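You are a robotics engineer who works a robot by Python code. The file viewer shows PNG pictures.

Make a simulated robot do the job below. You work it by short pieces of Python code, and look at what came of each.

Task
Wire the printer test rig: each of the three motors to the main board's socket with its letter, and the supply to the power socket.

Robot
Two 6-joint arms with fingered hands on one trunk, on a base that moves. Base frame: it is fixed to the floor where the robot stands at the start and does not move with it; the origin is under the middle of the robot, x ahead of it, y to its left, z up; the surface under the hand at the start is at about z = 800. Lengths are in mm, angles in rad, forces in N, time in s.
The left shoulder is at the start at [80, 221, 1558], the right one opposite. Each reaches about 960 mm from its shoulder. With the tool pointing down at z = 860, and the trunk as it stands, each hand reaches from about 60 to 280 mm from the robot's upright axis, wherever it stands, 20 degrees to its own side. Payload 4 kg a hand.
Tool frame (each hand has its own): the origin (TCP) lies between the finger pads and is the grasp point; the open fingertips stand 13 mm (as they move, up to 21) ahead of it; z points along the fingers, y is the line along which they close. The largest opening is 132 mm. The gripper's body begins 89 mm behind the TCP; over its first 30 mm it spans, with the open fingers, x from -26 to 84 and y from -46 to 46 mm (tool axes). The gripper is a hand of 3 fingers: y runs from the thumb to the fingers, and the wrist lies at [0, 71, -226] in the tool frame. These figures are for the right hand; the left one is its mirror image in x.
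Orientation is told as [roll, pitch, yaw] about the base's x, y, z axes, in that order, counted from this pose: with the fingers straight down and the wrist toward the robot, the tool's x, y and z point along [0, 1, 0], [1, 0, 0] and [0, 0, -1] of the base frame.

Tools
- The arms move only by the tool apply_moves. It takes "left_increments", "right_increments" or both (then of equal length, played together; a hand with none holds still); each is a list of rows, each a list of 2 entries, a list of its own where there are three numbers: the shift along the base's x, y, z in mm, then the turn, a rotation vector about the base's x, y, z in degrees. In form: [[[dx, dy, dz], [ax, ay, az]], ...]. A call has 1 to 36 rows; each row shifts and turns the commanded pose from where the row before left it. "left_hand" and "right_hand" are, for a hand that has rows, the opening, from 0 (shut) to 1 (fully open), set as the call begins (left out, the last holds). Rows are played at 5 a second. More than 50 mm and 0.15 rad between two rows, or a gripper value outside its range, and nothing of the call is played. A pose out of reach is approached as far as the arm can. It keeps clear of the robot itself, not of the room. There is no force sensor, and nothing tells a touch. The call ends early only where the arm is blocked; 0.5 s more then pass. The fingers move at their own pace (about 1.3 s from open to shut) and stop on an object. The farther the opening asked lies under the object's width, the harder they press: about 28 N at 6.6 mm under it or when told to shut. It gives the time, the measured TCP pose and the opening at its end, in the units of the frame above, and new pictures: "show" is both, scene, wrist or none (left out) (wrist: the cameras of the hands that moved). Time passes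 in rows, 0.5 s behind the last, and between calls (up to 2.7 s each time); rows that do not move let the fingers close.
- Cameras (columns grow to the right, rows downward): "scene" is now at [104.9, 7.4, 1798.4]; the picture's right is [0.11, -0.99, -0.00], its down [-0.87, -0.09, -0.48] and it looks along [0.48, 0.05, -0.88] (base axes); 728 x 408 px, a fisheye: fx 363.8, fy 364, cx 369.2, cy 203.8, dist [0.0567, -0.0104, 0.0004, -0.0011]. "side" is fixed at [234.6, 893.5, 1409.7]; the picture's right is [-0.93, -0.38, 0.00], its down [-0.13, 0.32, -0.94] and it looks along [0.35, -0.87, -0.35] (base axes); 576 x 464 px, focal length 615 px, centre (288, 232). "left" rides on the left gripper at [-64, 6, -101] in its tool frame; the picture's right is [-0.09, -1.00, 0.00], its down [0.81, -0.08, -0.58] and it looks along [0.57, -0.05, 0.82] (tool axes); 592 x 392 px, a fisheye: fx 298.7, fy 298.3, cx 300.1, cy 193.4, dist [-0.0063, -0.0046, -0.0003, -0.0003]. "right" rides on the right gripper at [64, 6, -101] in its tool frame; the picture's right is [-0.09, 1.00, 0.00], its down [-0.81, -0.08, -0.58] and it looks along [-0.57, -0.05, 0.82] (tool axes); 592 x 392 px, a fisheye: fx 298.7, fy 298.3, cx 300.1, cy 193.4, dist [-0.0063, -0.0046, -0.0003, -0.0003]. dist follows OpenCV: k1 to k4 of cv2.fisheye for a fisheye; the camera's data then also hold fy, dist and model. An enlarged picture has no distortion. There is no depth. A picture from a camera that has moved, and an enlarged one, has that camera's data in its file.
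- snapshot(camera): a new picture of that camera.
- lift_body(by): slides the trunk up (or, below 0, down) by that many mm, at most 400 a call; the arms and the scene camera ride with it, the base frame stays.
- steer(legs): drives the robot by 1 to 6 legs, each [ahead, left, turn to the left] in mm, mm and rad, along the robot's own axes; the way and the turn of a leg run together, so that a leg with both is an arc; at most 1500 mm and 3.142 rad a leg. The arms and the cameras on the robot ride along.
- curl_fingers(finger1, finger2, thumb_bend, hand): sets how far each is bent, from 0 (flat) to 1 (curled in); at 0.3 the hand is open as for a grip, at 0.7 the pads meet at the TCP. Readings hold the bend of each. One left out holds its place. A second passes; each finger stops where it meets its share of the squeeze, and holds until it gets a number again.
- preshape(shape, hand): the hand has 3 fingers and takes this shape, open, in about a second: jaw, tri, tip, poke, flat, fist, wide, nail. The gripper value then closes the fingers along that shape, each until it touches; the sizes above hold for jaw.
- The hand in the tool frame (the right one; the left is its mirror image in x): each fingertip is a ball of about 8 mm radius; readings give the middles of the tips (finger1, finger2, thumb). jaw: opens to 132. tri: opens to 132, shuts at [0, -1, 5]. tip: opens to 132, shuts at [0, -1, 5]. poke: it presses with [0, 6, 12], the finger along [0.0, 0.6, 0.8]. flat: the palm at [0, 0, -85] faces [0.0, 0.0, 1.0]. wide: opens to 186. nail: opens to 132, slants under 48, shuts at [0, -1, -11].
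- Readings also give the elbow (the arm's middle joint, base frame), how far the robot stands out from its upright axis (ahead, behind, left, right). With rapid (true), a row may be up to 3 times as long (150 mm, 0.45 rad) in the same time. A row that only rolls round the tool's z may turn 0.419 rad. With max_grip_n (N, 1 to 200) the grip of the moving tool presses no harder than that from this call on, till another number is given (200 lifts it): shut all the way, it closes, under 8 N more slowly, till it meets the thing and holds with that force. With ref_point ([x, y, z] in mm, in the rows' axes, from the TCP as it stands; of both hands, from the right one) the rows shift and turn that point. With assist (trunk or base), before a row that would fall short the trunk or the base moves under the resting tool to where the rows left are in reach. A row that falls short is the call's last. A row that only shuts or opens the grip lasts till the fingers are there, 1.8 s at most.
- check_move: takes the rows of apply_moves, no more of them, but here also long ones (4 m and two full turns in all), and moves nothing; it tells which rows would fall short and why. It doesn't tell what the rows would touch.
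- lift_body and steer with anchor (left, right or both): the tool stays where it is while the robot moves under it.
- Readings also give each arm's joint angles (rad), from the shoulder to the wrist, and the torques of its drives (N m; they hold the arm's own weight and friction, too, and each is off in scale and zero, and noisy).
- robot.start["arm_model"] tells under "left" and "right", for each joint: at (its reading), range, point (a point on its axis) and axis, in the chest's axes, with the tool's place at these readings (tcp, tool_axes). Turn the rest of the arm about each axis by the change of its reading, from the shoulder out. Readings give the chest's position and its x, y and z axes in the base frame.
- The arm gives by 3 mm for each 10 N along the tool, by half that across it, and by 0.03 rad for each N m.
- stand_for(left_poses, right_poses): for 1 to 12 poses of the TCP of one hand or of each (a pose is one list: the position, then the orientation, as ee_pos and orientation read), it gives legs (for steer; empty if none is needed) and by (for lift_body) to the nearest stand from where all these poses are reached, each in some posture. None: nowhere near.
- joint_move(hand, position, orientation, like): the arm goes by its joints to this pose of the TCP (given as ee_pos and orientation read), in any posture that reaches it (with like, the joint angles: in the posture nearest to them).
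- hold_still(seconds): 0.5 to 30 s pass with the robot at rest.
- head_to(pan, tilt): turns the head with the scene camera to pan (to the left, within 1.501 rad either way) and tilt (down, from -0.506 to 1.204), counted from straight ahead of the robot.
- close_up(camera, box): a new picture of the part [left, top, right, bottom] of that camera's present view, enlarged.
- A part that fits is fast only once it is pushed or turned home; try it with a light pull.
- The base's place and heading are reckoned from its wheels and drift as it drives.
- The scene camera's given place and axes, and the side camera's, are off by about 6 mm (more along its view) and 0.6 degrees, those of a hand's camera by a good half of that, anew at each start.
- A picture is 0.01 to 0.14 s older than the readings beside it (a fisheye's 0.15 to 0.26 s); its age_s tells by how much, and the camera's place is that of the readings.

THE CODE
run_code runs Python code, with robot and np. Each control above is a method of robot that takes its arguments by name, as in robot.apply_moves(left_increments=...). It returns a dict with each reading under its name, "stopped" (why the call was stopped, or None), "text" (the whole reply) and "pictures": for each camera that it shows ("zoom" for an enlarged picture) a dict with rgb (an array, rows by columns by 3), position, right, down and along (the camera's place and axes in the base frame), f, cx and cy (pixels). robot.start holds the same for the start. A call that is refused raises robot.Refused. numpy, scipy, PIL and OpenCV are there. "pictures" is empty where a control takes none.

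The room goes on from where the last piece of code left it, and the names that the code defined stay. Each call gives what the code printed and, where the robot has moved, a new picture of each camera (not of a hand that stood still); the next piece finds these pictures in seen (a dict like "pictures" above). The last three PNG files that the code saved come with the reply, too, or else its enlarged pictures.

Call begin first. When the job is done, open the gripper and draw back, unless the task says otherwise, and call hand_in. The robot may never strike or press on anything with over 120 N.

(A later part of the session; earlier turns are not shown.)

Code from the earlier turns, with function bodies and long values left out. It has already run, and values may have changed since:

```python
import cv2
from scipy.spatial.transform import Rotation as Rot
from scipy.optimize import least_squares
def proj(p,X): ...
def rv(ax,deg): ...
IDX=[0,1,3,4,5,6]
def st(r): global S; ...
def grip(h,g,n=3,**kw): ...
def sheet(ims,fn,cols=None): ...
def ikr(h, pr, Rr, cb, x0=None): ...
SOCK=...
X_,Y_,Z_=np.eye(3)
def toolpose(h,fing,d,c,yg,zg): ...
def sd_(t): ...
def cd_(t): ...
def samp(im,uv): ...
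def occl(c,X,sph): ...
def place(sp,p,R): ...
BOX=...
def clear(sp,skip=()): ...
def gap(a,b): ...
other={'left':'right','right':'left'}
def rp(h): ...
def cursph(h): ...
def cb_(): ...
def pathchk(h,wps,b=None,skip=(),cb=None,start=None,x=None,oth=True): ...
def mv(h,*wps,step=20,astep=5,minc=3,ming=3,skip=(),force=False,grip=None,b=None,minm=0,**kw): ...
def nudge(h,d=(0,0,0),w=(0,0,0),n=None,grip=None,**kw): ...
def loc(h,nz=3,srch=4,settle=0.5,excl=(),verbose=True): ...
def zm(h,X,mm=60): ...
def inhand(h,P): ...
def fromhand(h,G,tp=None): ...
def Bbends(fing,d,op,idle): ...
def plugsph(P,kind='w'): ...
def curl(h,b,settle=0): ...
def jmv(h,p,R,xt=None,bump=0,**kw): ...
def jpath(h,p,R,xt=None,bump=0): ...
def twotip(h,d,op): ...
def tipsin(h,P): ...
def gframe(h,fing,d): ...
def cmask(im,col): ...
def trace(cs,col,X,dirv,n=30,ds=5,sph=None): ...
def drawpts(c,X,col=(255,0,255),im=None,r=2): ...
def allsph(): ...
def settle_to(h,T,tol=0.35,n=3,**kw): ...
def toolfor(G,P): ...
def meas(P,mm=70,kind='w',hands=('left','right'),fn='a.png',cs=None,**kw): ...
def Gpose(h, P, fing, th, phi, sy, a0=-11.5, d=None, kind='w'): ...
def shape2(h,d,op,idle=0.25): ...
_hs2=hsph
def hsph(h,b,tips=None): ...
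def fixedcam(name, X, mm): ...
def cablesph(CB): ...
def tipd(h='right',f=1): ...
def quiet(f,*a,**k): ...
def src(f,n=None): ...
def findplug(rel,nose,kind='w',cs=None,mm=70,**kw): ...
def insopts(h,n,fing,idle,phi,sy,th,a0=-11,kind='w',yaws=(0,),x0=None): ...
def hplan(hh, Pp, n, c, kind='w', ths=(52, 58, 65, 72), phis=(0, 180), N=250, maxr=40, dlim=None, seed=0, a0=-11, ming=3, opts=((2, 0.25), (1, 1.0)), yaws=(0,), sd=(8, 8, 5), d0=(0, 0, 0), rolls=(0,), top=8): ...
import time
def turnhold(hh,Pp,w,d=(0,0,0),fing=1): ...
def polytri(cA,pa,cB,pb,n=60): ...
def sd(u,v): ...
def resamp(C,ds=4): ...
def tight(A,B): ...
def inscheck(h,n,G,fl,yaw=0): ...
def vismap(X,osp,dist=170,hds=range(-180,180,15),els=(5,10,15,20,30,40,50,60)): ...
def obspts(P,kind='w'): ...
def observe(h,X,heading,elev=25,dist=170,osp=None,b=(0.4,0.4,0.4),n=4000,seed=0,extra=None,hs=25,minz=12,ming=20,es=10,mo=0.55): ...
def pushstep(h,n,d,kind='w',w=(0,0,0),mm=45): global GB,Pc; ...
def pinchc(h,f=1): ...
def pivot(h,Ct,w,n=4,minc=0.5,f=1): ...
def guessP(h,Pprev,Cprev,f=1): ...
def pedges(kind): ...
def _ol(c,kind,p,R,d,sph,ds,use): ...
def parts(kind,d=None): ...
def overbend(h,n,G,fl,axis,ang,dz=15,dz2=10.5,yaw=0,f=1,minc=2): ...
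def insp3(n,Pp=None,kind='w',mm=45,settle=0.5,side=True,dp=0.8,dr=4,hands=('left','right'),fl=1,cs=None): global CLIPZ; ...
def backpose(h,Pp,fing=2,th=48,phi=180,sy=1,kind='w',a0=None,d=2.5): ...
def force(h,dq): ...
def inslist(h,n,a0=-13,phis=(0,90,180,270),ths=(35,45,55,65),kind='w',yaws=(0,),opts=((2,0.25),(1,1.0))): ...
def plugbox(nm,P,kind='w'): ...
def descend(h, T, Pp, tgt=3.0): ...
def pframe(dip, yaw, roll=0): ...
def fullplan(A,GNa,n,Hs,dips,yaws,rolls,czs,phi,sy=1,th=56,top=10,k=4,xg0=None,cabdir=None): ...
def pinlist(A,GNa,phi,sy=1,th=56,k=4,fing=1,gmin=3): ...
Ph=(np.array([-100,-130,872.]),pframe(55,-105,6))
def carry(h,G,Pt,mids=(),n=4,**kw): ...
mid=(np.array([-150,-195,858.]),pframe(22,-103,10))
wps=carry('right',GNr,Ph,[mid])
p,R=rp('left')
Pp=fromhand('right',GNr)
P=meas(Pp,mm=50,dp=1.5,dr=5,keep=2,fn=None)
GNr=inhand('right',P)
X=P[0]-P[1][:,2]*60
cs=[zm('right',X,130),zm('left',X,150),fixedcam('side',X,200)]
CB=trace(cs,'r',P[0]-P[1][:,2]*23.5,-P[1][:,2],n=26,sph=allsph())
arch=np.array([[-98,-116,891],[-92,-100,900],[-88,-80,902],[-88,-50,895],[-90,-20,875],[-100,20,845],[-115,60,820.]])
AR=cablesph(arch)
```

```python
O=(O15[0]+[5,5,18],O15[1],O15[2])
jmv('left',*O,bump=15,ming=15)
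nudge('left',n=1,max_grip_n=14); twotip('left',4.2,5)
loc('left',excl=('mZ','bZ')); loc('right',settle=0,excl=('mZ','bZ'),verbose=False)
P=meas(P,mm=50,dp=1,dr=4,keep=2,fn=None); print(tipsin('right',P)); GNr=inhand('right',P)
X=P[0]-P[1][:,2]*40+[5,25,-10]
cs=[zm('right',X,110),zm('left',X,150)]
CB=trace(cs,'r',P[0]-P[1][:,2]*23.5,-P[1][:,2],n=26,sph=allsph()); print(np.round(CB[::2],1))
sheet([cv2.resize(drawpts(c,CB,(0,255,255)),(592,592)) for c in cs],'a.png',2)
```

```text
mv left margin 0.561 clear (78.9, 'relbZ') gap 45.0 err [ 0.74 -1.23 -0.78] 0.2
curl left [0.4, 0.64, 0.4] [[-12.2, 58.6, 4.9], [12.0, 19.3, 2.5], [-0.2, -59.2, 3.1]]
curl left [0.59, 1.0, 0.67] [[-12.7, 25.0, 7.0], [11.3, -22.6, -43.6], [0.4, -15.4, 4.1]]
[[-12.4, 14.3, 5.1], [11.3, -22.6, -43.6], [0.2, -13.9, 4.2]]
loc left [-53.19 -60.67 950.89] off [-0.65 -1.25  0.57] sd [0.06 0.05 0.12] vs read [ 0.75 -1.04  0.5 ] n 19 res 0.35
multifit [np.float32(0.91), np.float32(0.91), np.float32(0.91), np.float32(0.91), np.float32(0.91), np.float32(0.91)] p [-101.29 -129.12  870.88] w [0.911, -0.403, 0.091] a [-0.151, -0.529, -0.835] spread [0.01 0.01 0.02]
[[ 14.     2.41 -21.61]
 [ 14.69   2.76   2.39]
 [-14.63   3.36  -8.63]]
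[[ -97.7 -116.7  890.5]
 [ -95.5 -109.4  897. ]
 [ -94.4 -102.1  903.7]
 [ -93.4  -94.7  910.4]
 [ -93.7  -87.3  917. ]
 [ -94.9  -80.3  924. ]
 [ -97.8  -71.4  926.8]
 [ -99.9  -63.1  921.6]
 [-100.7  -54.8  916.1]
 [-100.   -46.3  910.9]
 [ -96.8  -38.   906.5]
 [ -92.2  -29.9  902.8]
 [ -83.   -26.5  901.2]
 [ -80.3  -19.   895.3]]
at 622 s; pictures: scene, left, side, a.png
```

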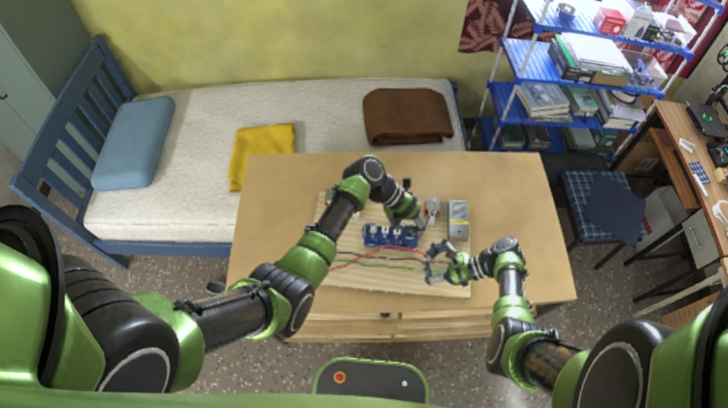

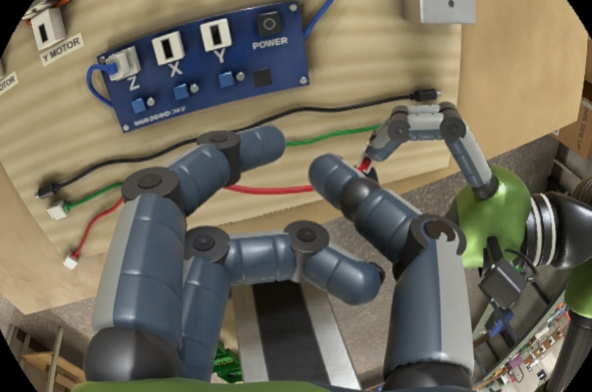

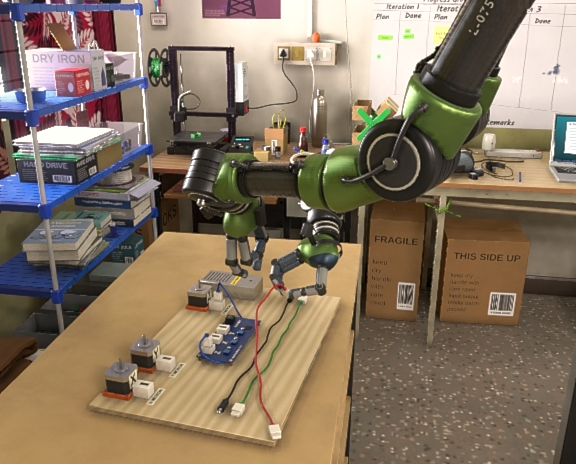

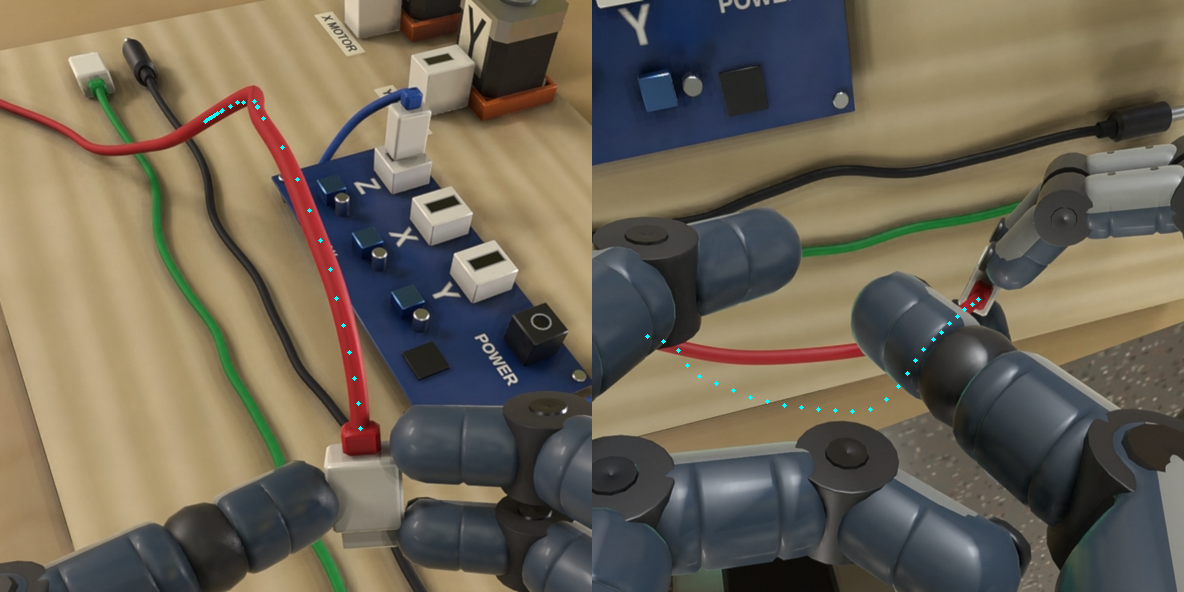

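```python
def snake(cs,col,X0,dirv,init=None,n=24,ds=5,sph=None,wb=1.2,head=None):
    DT=[]
    for c in cs:
        m_=cmask(c['rgb'],col); DT.append(cv2.GaussianBlur(cv2.distanceTransform(m_,cv2.DIST_L2,5)-cv2.distanceTransform(1-m_,cv2.DIST_L2,5),(0,0),1.5))
    X0=np.array(X0,float); d0=np.array(dirv,float)/np.linalg.norm(dirv); best=None
    inits=[]
    if init is not None: inits.append(resamp(np.vstack([X0,init]),ds)[:n+1])
    else:
        hv=np.array([d0[0],d0[1],0]) if head is None else np.array([cd_(head),sd_(head),0]); hv/=np.linalg.norm(hv)+1e-9; el0=np.degrees(np.arcsin(d0[2]))
        for k0,rate in [(0,3),(0,6),(15,5),(30,3),(30,7),(0,10)]:
            C=[X0]; el=el0-k0
            for i in range(n): el=max(el-rate,-45); q=C[-1]+ds*(hv*cd_(el)+Z_*sd_(el)); q[2]=max(q[2],814.2); C.append(q)
            inits.append(np.array(C))
    for C in inits:
        for it in range(3):
            vis=[]
            for c,dt in zip(cs,DT):
                uv=proj(c,C[1:]); H,W=dt.shape; vis.append((uv[:,0]>4)&(uv[:,0]<W-4)&(uv[:,1]>4)&(uv[:,1]<H-4)&~occl(c,C[1:],sph))
            def f(x):
                Q=np.vstack([X0,x.reshape(-1,3)]); r=[]
                for c,dt,v in zip(cs,DT,vis):
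                    pix=np.linalg.norm(Q[1:]-c['position'],axis=1)/c['f']; r.append(v*(2.3-samp(dt,proj(c,Q[1:]))*pix)*(1.0 if c.get('h') in('left','right') else 0.6))
                D_=np.diff(Q,axis=0); r.append((np.linalg.norm(D_,axis=1)-ds)*2); r.append((np.diff(D_,axis=0)*wb).ravel()); r.append((D_[0]-d0*ds)*0.3); r.append(np.minimum(Q[1:,2]-814,0))
                return np.concatenate(r)
            s=least_squares(f,C[1:].ravel(),diff_step=None,x_scale=1,loss='soft_l1',max_nfev=25,jac=lambda x:(lambda f0:np.array([(f(x+e*0.15)-f0)/0.15 for e in np.eye(len(x))]).T)(f(x))); C=np.vstack([X0,s.x.reshape(-1,3)])
        nv=sum(v.sum() for v in vis); sc=s.cost-0.3*nv
        if best is None or sc<best[0]: best=(sc,C,s.cost,nv)
    print('snake cost',round(best[2],1),'visible',best[3]); return best[1]
t0=time.time()
cs3=cs+[fixedcam('side',X,200)]
CB=snake(cs3,'r',P[0]-P[1][:,2]*23.5,-P[1][:,2],n=24,sph=allsph()); print(np.round(CB[::2],1),time.time()-t0)
sheet([cv2.resize(drawpts(c,CB,(0,255,255)),(592,592)) for c in cs3],'a.png',3)
```

```text
side off [1.63 2.73 0.  ] 14 [0.63 0.37 0.  ]
snake cost 42.4 visible 59
[[ -97.7 -116.7  890.5]
 [ -95.7 -110.2  896.2]
 [ -94.3 -103.2  901.5]
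 [ -92.9  -95.3  905.5]
 [ -91.5  -86.7  908. ]
 [ -90.5  -77.8  909.9]
 [ -89.8  -68.8  911.2]
 [ -88.8  -59.5  911. ]
 [ -87.7  -50.3  909.2]
 [ -86.5  -41.1  906.7]
 [ -84.6  -32.1  903.5]
 [ -82.1  -23.5  899.6]
 [ -79.6  -14.9  895.3]] 8.146620273590088
at 622 s; pictures: a.png
```

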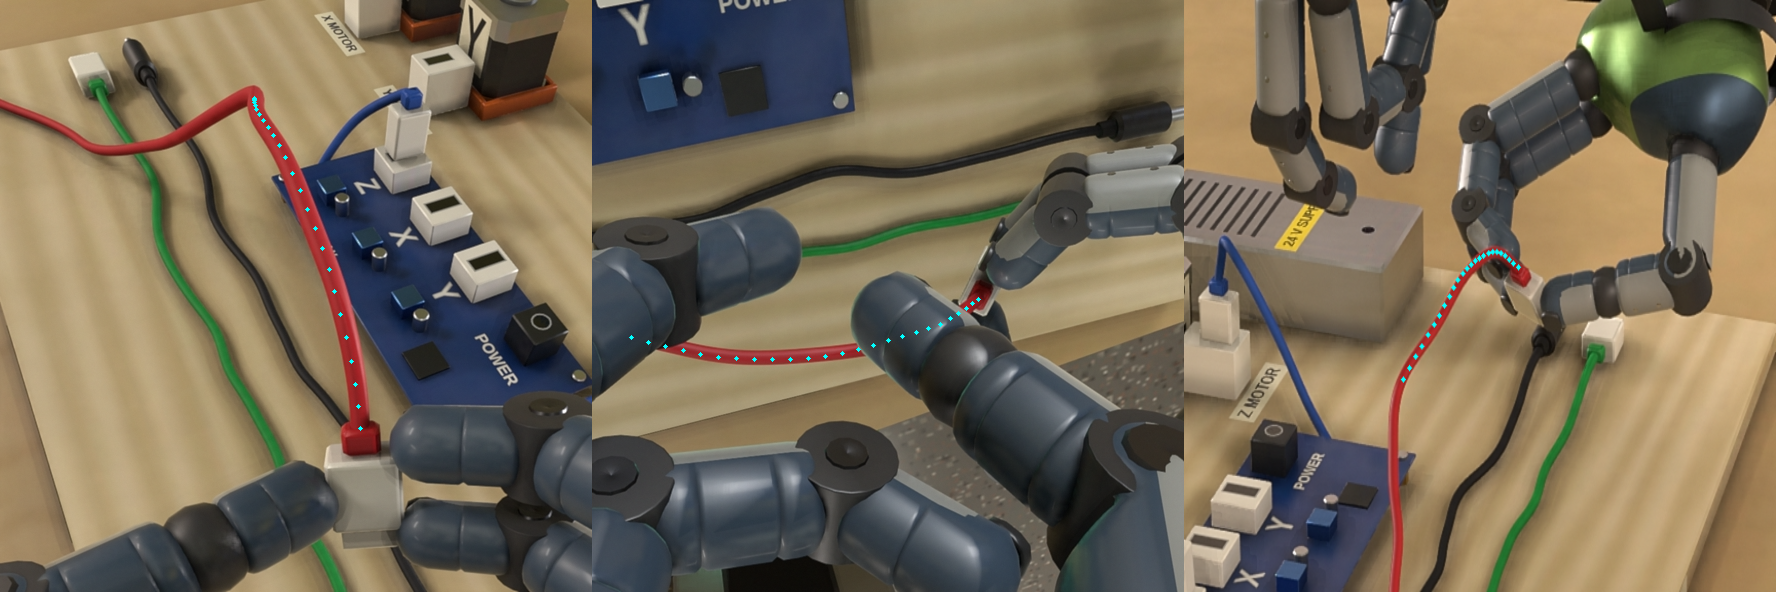

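```python
def bsearch(B,CB,Pp,ks,phi,sy=1,ths=(56,64),top=8,gmin=4,opts=((1,1.0),),fingA=2,idleA=0.25,minm=0.2):
    A=other[B]; cb=cb_(); x0=np.array(S[B+'_joint angles'])[IDX]; qN=np.vstack([cursph(A),plugsph(Pp)]); spG=_hs2(A,Bbends(fingA,10,5,idleA)); out=[]
    QG=[]
    for th in ths:
        TG=Gpose(A,Pp,fingA,th,phi,sy,a0=-13,d=7)[:2]; QG.append(np.vstack([place(spG,TG[0]-TG[1][:,2]*kk,TG[1]) for kk in (0,18,40)]))
        print('A grasp',th,TG[1][:,2],clear(QG[-1]),ikr(A,*TG,cb),'cable',round(gap(QG[-1],cablesph(CB[2:])),1))
    for k in ks:
        X=CB[k]; tg=CB[k-1]-CB[k+1]; tg/=np.linalg.norm(tg); e1=np.cross(Z_,tg); e1/=np.linalg.norm(e1); e2=np.cross(tg,e1); rest=cablesph(CB[k+3:])
        for fing,idle in opts:
            sp=_hs2(B,Bbends(fing,4.2,5,idle)); spc=_hs2(B,[0.72,1,0.72] if fing==1 else [idle,0.72,0.72])
            for ps in range(-90,91,15):
                for s_ in [1,-1]:
                    y=s_*(cd_(ps)*e1+sd_(ps)*e2); n=-(cd_(ps)*e2-sd_(ps)*e1)
                    for th in list(range(-90,141,15)):
                        z=cd_(th)*tg+sd_(th)*n
                        if z[2]>-0.15 or z[0]<-0.45: continue
                        p,R=toolpose(B,fing,4.2,X,y,z); q=place(sp,p,R); c=clear(q)[0]
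                        if c<8: continue
                        qq=np.vstack([place(sp,p-R[:,2]*kk,R) for kk in (0,12,30)]); g=gap(qN,qq)
                        if g<gmin: continue
                        gc=gap(qq,rest)
                        if gc<1: continue
                        g2=[gap(Q,place(spc,p,R)) for Q in QG]
                        if max(g2)<2: continue
                        x,m=ikr(B,p,R,cb,x0)
                        if m<minm or abs(x[4])<0.25: continue
                        out.append((round(min(g,10)/10+min(max(g2),10)/10+min(g2[0],6)/15+min(gc,5)/10+min(m,0.5)-0.15*np.abs(x-x0).max()-0.05*k,2),k,fing,ps,s_,th,round(g,1),np.round(g2,1),round(gc,1),round(m,2),x,z,(p,R)))
    out.sort(key=lambda o:-o[0])
    for o in out[:top]: print(*o[:-1])
    return out
BS=bsearch('left',CB,P,[4,5,6,7],0)
```

```text
A grasp 56 [ 0.65 -0.66 -0.37] (35.9, 'rig') (array([-0.74, -0.  ,  1.15, -0.63, -0.97,  2.08]), np.float64(0.8464937267568264)) cable 13.2
A grasp 64 [ 0.73 -0.63 -0.26] (30.1, 'rig') (array([-0.78, -0.02,  1.08, -0.81, -0.89,  2.19]), np.float64(0.7837002908297366)) cable 14.7
at 622 s; pictures: none, as the robot has not moved
```

```python
def bsearch(B,CB,Pp,ks,phi,sy=1,ths=(56,64,72),top=8,gmin=4,opts=((1,1.0),),fingA=2,idleA=0.25,minm=0.2,g2min=2,gcmin=1,zx=-0.45):
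    A=other[B]; cb=cb_(); x0=np.array(S[B+'_joint angles'])[IDX]; qN=np.vstack([cursph(A),plugsph(Pp)]); spG=_hs2(A,Bbends(fingA,10,5,idleA)); out=[]; QG=[]; cnt=np.zeros(6,int)
    for th in ths:
        TG=Gpose(A,Pp,fingA,th,phi,sy,a0=-13,d=7)[:2]; QG.append(np.vstack([place(spG,TG[0]-TG[1][:,2]*kk,TG[1]) for kk in (0,18,40)]))
    for k in ks:
        X=CB[k]; tg=CB[k-1]-CB[k+1]; tg/=np.linalg.norm(tg); e1=np.cross(Z_,tg); e1/=np.linalg.norm(e1); e2=np.cross(tg,e1); rest=cablesph(CB[k+3:])
        for fing,idle in opts:
            sp=_hs2(B,Bbends(fing,4.2,5,idle)); spc=_hs2(B,[0.72,1,0.72] if fing==1 else [idle,0.72,0.72])
            for ps in range(-90,91,15):
                for s_ in [1,-1]:
                    y=s_*(cd_(ps)*e1+sd_(ps)*e2); n=-(cd_(ps)*e2-sd_(ps)*e1)
                    for th in list(range(-90,141,15)):
                        z=cd_(th)*tg+sd_(th)*n
                        if z[2]>-0.1 or z[0]<zx: continue
                        p,R=toolpose(B,fing,4.2,X,y,z); q=place(sp,p,R); c=clear(q)[0]; cnt[0]+=1
                        if c<8: continue
                        qq=np.vstack([place(sp,p-R[:,2]*kk,R) for kk in (0,12,30)]); g=gap(qN,qq); cnt[1]+=1
                        if g<gmin: continue
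                        gc=gap(qq,rest); cnt[2]+=1
                        if gc<gcmin: continue
                        g2=[gap(Q,place(spc,p,R)) for Q in QG]; cnt[3]+=1
                        if max(g2)<g2min: continue
                        x,m=ikr(B,p,R,cb,x0); cnt[4]+=1
                        if m<minm or abs(x[4])<0.25: continue
                        out.append((round(min(g,10)/10+min(max(g2),10)/10+min(g2[0],6)/30+min(gc,5)/10+min(m,0.5)-0.15*np.abs(x-x0).max()-0.05*k,2),k,fing,ps,s_,th,round(g,1),np.round(g2,1),round(gc,1),round(m,2),x,z,(p,R)))
    out.sort(key=lambda o:-o[0]); print(cnt)
    for o in out[:top]: print(*o[:-1])
    return out
BS=bsearch('left',CB,P,[4,5,6,7],0,g2min=-30,gcmin=-1,zx=-0.7,opts=((1,1.0),(2,0.25)),top=14)
```

```text
[1976 1915 1263  834  708    0]
1.94 7 2 0 1 45 14.3 [-4.1  4.3 13. ] 4.8 0.24 [-0.5   0.44  0.88  0.19 -1.77 -0.44] [-0.08 -0.47 -0.88]
1.93 6 2 15 1 45 11.0 [-9.   2.6 10.6] 4.8 0.34 [-0.58  0.29  1.13  0.03 -1.66 -0.44] [ 0.11 -0.44 -0.89]
1.93 6 2 15 -1 30 11.8 [-15.4  -1.7  11.9] 3.4 0.71 [-0.3   0.15  1.01  1.56 -0.9   1.62] [ 0.01 -0.65 -0.76]
1.9 5 2 15 -1 30 7.0 [-9.9  1.6 10.2] 3.7 0.78 [-0.35  0.13  1.08  1.43 -0.82  1.72] [ 0.03 -0.57 -0.82]
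1.78 5 2 0 1 30 8.0 [-5.3  5.7 14.9] 4.3 0.29 [-0.48  0.44  0.84  0.26 -1.72 -0.51] [-0.09 -0.55 -0.83]
1.68 6 2 0 -1 30 11.0 [-7.8 -1.2  4.5] 3.7 0.7 [-0.3   0.19  1.    1.4  -0.85  1.98] [-0.11 -0.62 -0.78]
1.67 6 2 0 1 45 5.9 [-1.7 10.6 17.2] 5.2 0.22 [-0.54  0.47  0.84  0.14 -1.78 -0.39] [-0.07 -0.4  -0.91]
1.65 6 2 0 1 30 12.4 [-12.6  -1.7  10. ] 3.9 0.31 [-0.43  0.43  0.83  0.31 -1.7  -0.59] [-0.11 -0.62 -0.78]
1.61 5 2 30 -1 30 8.0 [-19.6  -3.8   9.9] 3.3 0.76 [-0.33  0.11  1.06  1.59 -0.91  1.35] [ 0.15 -0.62 -0.77]
1.61 7 2 0 -1 30 15.7 [-13.4   0.7   6.5] 3.4 0.64 [-0.27  0.2   0.94  1.51 -0.89  1.9 ] [-0.11 -0.68 -0.73]
1.46 6 2 30 -1 45 12.4 [-19.1  -6.9   5.6] 4.5 0.93 [-0.41  0.02  1.23  1.46 -0.69  1.44] [ 0.27 -0.5  -0.83]
1.46 7 2 15 -1 30 16.7 [-21.9  -6.1   8.4] 3.1 0.64 [-0.26  0.16  0.94  1.67 -0.96  1.55] [ 0.01 -0.7  -0.71]
1.41 6 1 30 -1 0 13.0 [-16.4  -2.3   9.2] 0.5 0.44 [-0.24  0.23  0.77  1.61 -0.73  2.56] [-0.17 -0.92 -0.36]
1.4 5 2 15 -1 15 8.2 [-15.2  -0.1   7.7] 2.9 0.41 [-0.25  0.28  0.71  1.75 -1.08  1.45] [-0.06 -0.75 -0.65]
at 622 s; pictures: none, as the robot has not moved
```

```python
BS=bsearch('left',CB[:],P,[8,10,12,14],0,g2min=0,gcmin=1,zx=-0.5,opts=((1,1.0),(2,0.25)),top=14)
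inslist('right','bX',phis=(180,),ths=(60,65,70,75),opts=((2,0.25),))
```

```text
[1384 1365 1034  838  298    0]
1.92 12 1 0 1 45 39.8 [-2.6  4.7 15.8] 5.7 0.28 [-0.22  0.43  0.62  1.06 -1.73  0.33] [-0.06 -0.65 -0.76]
1.92 14 1 0 1 75 48.8 [-1.2  8.8 18.1] 7.7 0.28 [-0.32  0.35  0.93  0.84 -1.72  0.67] [-0.04 -0.37 -0.93]
1.91 10 1 0 1 45 31.3 [-7.3  2.5 11.3] 5.5 0.31 [-0.27  0.4   0.74  1.01 -1.7   0.47] [-0.05 -0.57 -0.82]
1.89 12 1 0 1 60 39.8 [-5.6  4.2 13.1] 7.4 0.31 [-0.31  0.35  0.9   0.91 -1.7   0.63] [-0.04 -0.43 -0.9 ]
1.72 10 2 15 1 75 10.3 [-7.4  5.1 10.2] 6.2 0.2 [-0.71  0.35  1.06 -0.15 -1.81 -0.06] [ 0.24 -0.11 -0.96]
1.7 8 2 15 1 60 11.7 [-10.8   2.3   9.4] 6.2 0.29 [-0.63  0.29  1.15 -0.04 -1.72 -0.26] [ 0.18 -0.32 -0.93]
1.63 14 1 0 1 60 48.3 [-7.9 -0.2 13.3] 7.6 0.26 [-0.22  0.41  0.7   1.   -1.75  0.4 ] [-0.07 -0.59 -0.8 ]
1.57 8 2 0 1 45 21.9 [-9.1 -1.3  8.5] 4.8 0.24 [-0.47  0.41  0.91  0.24 -1.76 -0.46] [-0.07 -0.52 -0.85]
1.43 8 2 0 -1 30 20.7 [-18.5  -3.7   6.9] 3.5 0.61 [-0.25  0.19  0.91  1.59 -0.9   1.85] [-0.1  -0.72 -0.69]
1.43 14 2 -15 -1 45 45.9 [-10.6  -4.7   7. ] 5.9 0.37 [-0.15  0.33  0.67  1.54 -1.04  2.04] [-0.27 -0.76 -0.6 ]
1.42 14 1 0 1 90 48.9 [-10.5  -1.1   7.7] 7.7 0.29 [-0.43  0.37  0.99  0.65 -1.71  0.9 ] [-0.01 -0.12 -0.99]
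1.37 14 1 15 1 75 47.0 [-13.1  -2.9   7. ] 8.0 0.45 [-0.34  0.17  1.2   0.8  -1.56  0.6 ] [ 0.21 -0.39 -0.9 ]
1.33 14 2 -30 -1 105 37.8 [-14.7  -5.5  10.1] 8.4 0.2 [-0.51  0.66  0.5   0.32 -1.09  2.74] [-0.46  0.21 -0.86]
1.21 12 1 15 1 45 38.4 [-17.5  -3.    7.3] 6.1 0.36 [-0.23  0.27  0.9   1.02 -1.65  0.21] [ 0.12 -0.67 -0.73]
bX right 2 180 1 60 (0, (0.0, 'plugbZ'), np.float64(0.56), array([-0.53,  0.15,  0.86,  0.62, -0.3 ,  0.7 ])) z [ 0.87 -0.04 -0.5 ]
bX right 2 180 1 65 (0, (-0.0, 'plugbZ'), np.float64(0.48), array([-0.55,  0.16,  0.78,  0.87, -0.17,  0.41])) z [ 0.91 -0.04 -0.42]
at 622 s; pictures: none, as the robot has not moved
```

```python
e=BS[1]; TL=e[-1]; kB=e[1]
pre=(TL[0]-TL[1][:,2]*25,TL[1]); xt,_=ikr('left',*pre,cb_(),e[-3]); print(xt,_)
wp=jpath('left',*pre,xt,10); print(pathchk('left',wp), min(gap(place(hsph('left',S['left_bend']),*w),cablesph(CB)) for w in wp))
jmv('left',*pre,xt,bump=10,ming=10)
loc('left',excl=('mZ','bZ')); loc('right',settle=0,excl=('mZ','bZ'),verbose=False)
X=CB[10]; cs3=[zm('right',X,100),zm('left',X,120),fixedcam('side',X,200)]
CB2=snake(cs3,'r',CB[0],CB[1]-CB[0],init=CB[1:],n=22,sph=allsph()); print(np.round(CB2[10:17],1),CB[kB])
sheet([cv2.resize(drawpts(c,CB2,(0,255,255)),(592,592)) for c in cs3],'a.png',3)
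```

```text
[-0.3   0.31  1.06  0.85 -1.8   0.73] 0.20968803068061104
(0.21, (100.6, 'chips'), 58.6, array([-0.3 ,  0.31,  1.06,  0.85, -1.8 ,  0.73])) 15.415844183148714
mv left margin 0.21 clear (100.6, 'chips') gap 58.6 err [-0.61  1.43 -0.35] 0.4
loc left [-91.95 -41.89 937.25] off [-0.33  0.03  0.3 ] sd [0.06 0.05 0.12] vs read [-0.06 -0.02  0.45] n 18 res 0.15
side off [1.59 2.72 0.  ] 13 [0.56 0.39 0.  ]
snake cost 40.5 visible 56
[[-90.7 -73.5 912.1]
 [-90.1 -68.6 912.1]
 [-89.5 -63.6 911.9]
 [-88.9 -58.6 911.5]
 [-88.3 -53.7 910.6]
 [-87.6 -48.9 909.4]
 [-86.8 -44.1 907.9]] [-88.75 -59.51 911.02]
at 625 s; pictures: scene, left, side, a.png
```

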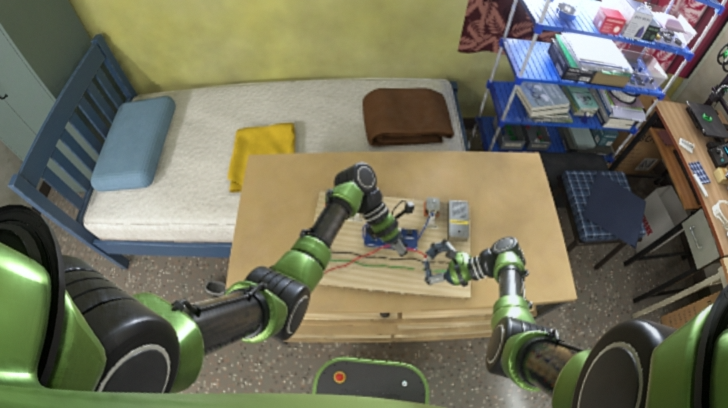

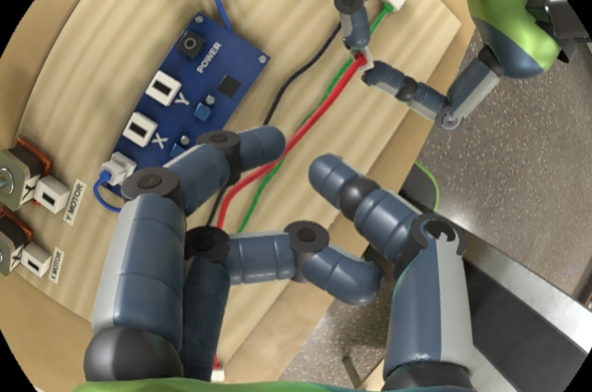

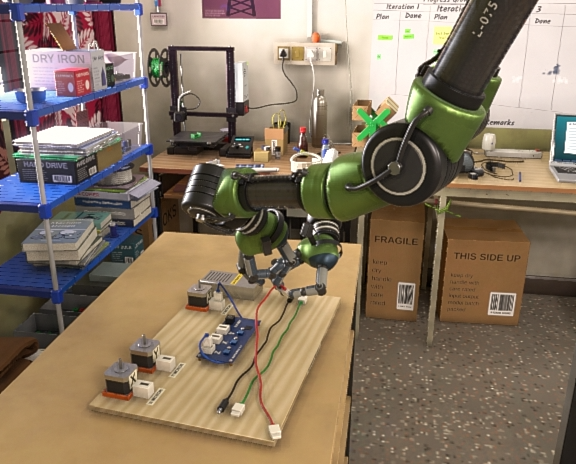

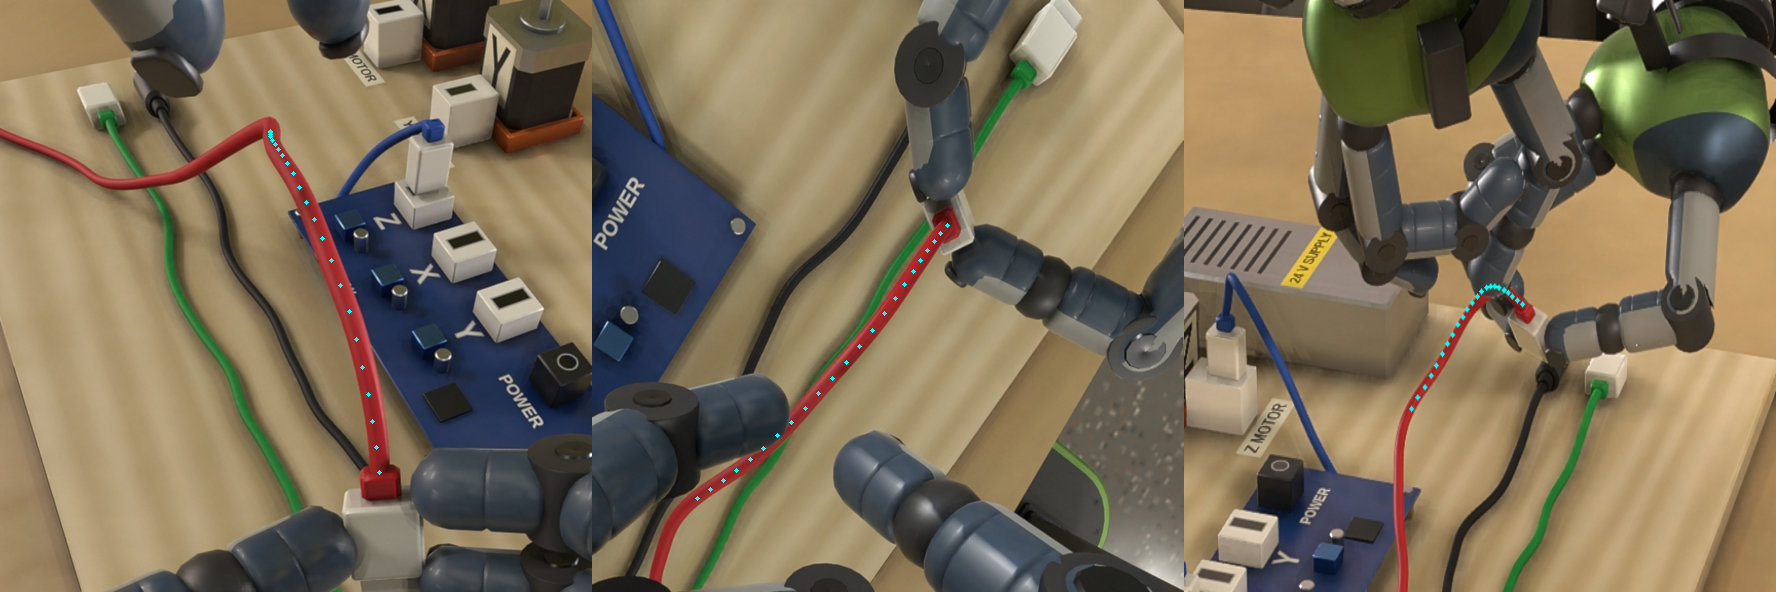

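```python
def cablepinch(B,TL,Xc,fing=1,close=True):
    m_=gframe(B,fing,4.2)[0]; TL=(np.array(Xc)-TL[1]@m_,TL[1]); A=other[B]; ex=tuple(n for n in SOCK if 'plug'+n in BOX)
    mv(B,(TL[0]-TL[1][:,2]*8,TL[1]),step=6,ming=2); loc(B,verbose=False,excl=ex)
    settle_to(B,TL,tol=0.5,n=2,excl=ex); p,R=rp(B); print('pinch centre',p+R@m_)
    ims=[drawpts(c,np.array([Xc,p+R@m_]),(0,255,255)) for c in [zm(A,Xc,45),zm(B,Xc,45)]]
    if close:
        curl(B,[0.75,None,0.74] if fing==1 else [None,0.75,0.74],0.8); print(tipd(B,fing-1))
        loc(B,settle=0,verbose=False,excl=ex); ims+=[c['rgb'] for c in [zm(A,Xc,45),zm(B,Xc,45)]]
    sheet(ims,'a.png',2)
cablepinch('left',TL,[-89,-59.5,911.5])
```

```text
mv left margin 0.232 clear (86.5, 'chips') gap 56.3 err [-1.39  0.03 -1.07] 0.2
settled left [-0.46  0.3   0.25]
pinch centre [-88.55 -59.81 911.28]
curl left [0.72, 1.0, 0.72] [[-13.0, 5.1, 2.5], [11.3, -22.6, -43.6], [-0.5, -6.7, 3.4]]
17.2
at 630 s; pictures: scene, left, side, a.png
```

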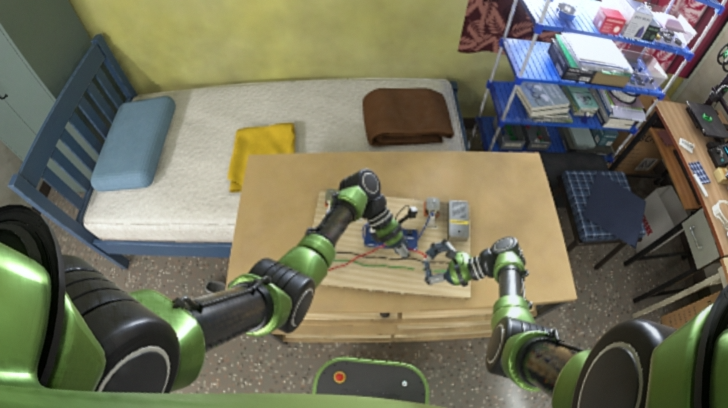

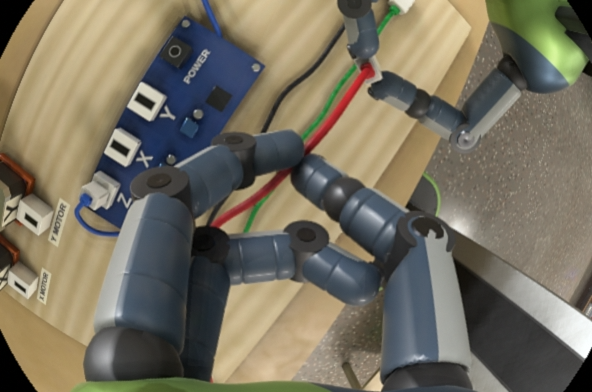

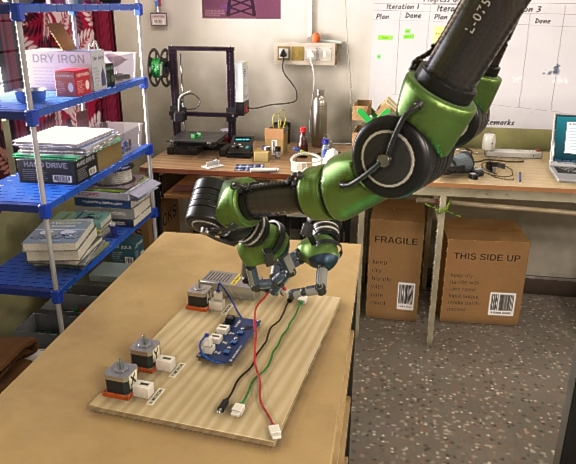

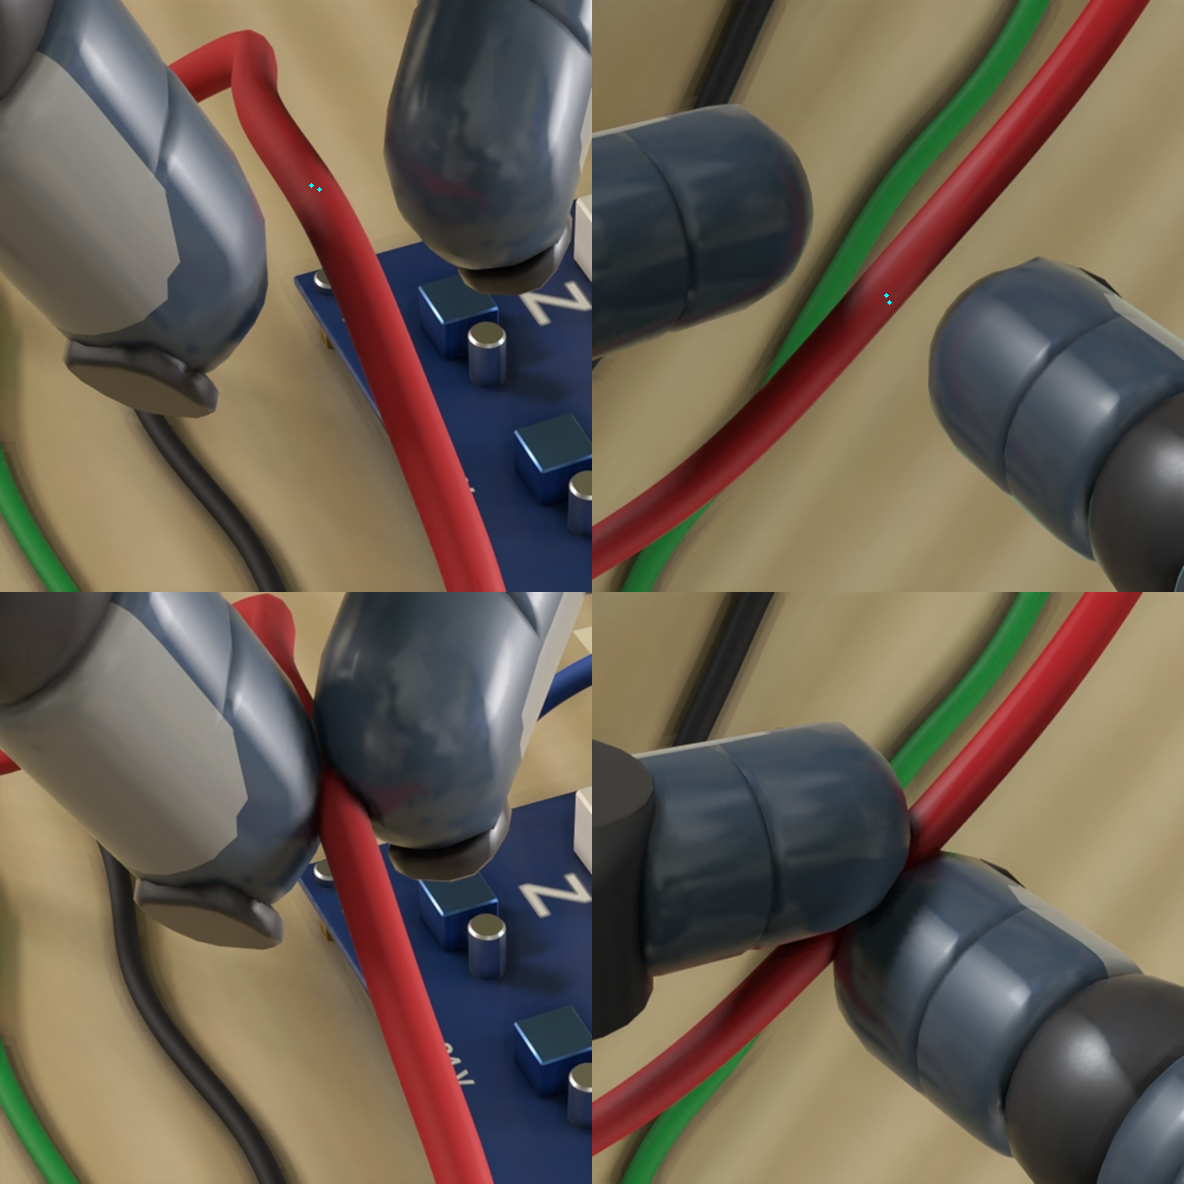

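```python
import time
for f in [st,rp,loc,grip,curl,twotip,shape2,nudge,mv,jmv,settle_to,findplug,meas,turnhold,Gpose,inslist,inscheck,hplan,observe,carry]:
    try: src(f)
    except Exception as e: print(f,e)
```

```text
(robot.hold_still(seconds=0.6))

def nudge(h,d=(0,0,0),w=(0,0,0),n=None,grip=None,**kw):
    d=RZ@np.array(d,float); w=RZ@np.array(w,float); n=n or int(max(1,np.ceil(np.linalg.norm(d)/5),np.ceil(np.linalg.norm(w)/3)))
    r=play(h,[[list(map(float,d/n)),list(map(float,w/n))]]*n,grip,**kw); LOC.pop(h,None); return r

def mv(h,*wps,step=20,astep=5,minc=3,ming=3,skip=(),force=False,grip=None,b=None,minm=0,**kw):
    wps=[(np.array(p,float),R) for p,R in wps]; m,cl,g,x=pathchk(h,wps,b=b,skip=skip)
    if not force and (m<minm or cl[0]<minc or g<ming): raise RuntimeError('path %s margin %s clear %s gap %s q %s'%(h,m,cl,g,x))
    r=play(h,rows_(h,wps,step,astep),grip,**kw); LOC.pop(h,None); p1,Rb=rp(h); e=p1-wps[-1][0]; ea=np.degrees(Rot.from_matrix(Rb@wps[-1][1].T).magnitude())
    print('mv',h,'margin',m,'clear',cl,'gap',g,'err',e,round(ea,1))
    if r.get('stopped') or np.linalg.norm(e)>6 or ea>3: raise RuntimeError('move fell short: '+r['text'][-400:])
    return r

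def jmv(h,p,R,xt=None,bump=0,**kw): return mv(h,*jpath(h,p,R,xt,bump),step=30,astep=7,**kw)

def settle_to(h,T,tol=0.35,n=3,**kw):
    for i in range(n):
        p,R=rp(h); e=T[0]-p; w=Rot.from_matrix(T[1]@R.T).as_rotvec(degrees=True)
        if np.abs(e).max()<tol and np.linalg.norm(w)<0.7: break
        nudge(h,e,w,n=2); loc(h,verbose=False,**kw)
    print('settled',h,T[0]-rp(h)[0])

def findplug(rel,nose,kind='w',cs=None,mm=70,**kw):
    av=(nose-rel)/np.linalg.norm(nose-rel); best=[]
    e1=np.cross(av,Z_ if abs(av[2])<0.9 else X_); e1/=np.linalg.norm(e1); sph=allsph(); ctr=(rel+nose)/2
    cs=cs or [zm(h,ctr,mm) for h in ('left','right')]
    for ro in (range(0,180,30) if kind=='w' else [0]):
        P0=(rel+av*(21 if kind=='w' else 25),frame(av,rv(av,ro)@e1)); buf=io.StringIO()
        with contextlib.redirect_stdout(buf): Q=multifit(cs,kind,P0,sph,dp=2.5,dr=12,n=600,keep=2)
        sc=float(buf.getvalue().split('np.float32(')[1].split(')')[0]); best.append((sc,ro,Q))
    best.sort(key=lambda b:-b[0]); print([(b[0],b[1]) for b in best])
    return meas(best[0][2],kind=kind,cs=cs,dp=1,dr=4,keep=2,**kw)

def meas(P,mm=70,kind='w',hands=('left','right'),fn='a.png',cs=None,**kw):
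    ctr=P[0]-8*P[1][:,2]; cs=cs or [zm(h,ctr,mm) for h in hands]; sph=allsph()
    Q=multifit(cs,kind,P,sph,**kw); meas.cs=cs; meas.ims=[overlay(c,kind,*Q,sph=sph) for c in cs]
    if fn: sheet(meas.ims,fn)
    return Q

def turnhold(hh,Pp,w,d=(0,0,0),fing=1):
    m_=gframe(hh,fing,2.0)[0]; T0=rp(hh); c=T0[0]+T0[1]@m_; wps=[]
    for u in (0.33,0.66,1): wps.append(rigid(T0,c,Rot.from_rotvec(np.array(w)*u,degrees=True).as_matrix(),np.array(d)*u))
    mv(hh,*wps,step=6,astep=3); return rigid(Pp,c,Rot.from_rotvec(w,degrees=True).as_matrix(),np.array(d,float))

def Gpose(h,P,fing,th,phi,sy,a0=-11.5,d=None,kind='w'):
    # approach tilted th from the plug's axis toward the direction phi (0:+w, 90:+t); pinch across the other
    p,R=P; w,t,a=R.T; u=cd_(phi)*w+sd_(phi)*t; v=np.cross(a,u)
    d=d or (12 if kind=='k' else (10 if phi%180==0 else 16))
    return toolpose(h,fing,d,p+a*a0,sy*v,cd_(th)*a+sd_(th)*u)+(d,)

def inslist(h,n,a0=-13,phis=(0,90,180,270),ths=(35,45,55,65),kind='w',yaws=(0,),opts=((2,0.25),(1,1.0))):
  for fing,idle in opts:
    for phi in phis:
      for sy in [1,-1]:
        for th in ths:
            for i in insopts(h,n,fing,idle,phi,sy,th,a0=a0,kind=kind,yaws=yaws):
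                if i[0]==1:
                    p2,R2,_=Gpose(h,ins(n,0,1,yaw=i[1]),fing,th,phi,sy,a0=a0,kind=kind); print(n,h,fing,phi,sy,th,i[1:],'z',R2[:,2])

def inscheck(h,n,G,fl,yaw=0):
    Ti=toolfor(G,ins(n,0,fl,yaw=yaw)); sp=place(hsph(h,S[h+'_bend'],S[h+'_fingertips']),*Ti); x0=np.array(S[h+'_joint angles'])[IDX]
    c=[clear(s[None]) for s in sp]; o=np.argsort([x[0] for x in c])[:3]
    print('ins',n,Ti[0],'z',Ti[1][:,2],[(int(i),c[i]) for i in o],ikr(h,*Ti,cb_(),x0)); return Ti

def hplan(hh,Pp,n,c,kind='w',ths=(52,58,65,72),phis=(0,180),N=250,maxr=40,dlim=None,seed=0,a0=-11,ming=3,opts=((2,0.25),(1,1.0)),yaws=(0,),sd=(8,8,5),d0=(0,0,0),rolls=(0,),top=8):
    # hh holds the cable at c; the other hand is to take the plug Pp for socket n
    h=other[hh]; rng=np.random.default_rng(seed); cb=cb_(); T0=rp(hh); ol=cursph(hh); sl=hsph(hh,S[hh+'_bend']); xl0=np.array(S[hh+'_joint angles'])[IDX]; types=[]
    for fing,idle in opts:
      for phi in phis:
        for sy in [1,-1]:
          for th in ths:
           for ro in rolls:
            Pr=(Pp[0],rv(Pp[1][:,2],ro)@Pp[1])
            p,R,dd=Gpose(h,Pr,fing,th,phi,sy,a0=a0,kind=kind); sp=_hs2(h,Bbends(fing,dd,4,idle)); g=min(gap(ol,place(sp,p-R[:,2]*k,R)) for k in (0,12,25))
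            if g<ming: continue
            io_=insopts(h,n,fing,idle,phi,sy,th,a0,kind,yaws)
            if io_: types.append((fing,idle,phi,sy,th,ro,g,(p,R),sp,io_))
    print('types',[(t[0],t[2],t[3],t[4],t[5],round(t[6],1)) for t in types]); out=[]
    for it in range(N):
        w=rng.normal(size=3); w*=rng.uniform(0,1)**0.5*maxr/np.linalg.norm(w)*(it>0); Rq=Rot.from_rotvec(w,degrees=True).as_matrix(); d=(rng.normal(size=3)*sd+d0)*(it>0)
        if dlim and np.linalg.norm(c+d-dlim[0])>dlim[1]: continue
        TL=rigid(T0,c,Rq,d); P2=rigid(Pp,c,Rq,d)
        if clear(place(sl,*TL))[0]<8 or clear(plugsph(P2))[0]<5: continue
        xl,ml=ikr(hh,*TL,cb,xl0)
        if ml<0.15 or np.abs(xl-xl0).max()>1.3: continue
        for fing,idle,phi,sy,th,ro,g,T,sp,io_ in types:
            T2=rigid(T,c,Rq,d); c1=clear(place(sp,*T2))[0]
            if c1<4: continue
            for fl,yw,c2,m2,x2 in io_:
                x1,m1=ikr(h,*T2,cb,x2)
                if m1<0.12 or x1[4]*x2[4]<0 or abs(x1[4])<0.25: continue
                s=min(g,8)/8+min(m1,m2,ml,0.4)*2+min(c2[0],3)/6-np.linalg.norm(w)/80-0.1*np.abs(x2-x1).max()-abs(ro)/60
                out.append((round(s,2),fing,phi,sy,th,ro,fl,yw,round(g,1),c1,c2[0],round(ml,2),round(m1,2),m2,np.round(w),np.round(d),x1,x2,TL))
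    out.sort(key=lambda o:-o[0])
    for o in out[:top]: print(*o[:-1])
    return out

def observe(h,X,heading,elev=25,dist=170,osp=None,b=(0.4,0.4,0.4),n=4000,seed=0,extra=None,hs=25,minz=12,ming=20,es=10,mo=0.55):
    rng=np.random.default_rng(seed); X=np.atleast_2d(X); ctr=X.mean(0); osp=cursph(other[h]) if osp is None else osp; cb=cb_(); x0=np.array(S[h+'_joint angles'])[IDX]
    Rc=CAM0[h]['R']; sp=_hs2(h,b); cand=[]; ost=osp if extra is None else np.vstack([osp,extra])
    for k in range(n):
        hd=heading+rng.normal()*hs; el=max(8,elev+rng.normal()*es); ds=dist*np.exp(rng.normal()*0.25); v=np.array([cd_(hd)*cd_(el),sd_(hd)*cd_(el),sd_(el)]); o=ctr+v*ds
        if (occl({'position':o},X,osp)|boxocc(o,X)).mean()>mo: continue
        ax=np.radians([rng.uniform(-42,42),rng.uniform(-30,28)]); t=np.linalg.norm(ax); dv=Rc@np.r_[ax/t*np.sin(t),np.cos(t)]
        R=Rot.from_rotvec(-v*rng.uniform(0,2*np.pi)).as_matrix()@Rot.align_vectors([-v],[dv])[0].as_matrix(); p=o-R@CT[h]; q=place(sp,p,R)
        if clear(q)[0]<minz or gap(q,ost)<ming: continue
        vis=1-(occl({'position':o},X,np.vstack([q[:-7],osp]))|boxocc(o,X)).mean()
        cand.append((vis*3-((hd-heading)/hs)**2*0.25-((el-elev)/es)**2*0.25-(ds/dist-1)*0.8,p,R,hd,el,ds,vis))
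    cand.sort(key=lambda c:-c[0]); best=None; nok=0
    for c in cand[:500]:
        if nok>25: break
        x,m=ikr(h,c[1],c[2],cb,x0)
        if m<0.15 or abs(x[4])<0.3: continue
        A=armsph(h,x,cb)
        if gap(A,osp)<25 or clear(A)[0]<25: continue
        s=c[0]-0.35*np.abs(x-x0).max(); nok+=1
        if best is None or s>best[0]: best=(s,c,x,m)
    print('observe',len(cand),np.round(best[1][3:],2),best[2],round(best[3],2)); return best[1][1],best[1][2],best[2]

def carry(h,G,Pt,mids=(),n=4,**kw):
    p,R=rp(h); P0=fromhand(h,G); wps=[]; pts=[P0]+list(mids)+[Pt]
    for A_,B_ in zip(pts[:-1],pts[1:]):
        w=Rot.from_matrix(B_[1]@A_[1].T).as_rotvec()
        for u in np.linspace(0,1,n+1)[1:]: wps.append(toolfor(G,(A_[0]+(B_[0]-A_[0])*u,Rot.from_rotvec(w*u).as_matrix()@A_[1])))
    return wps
at 630 s; pictures: none, as the robot has not moved
```

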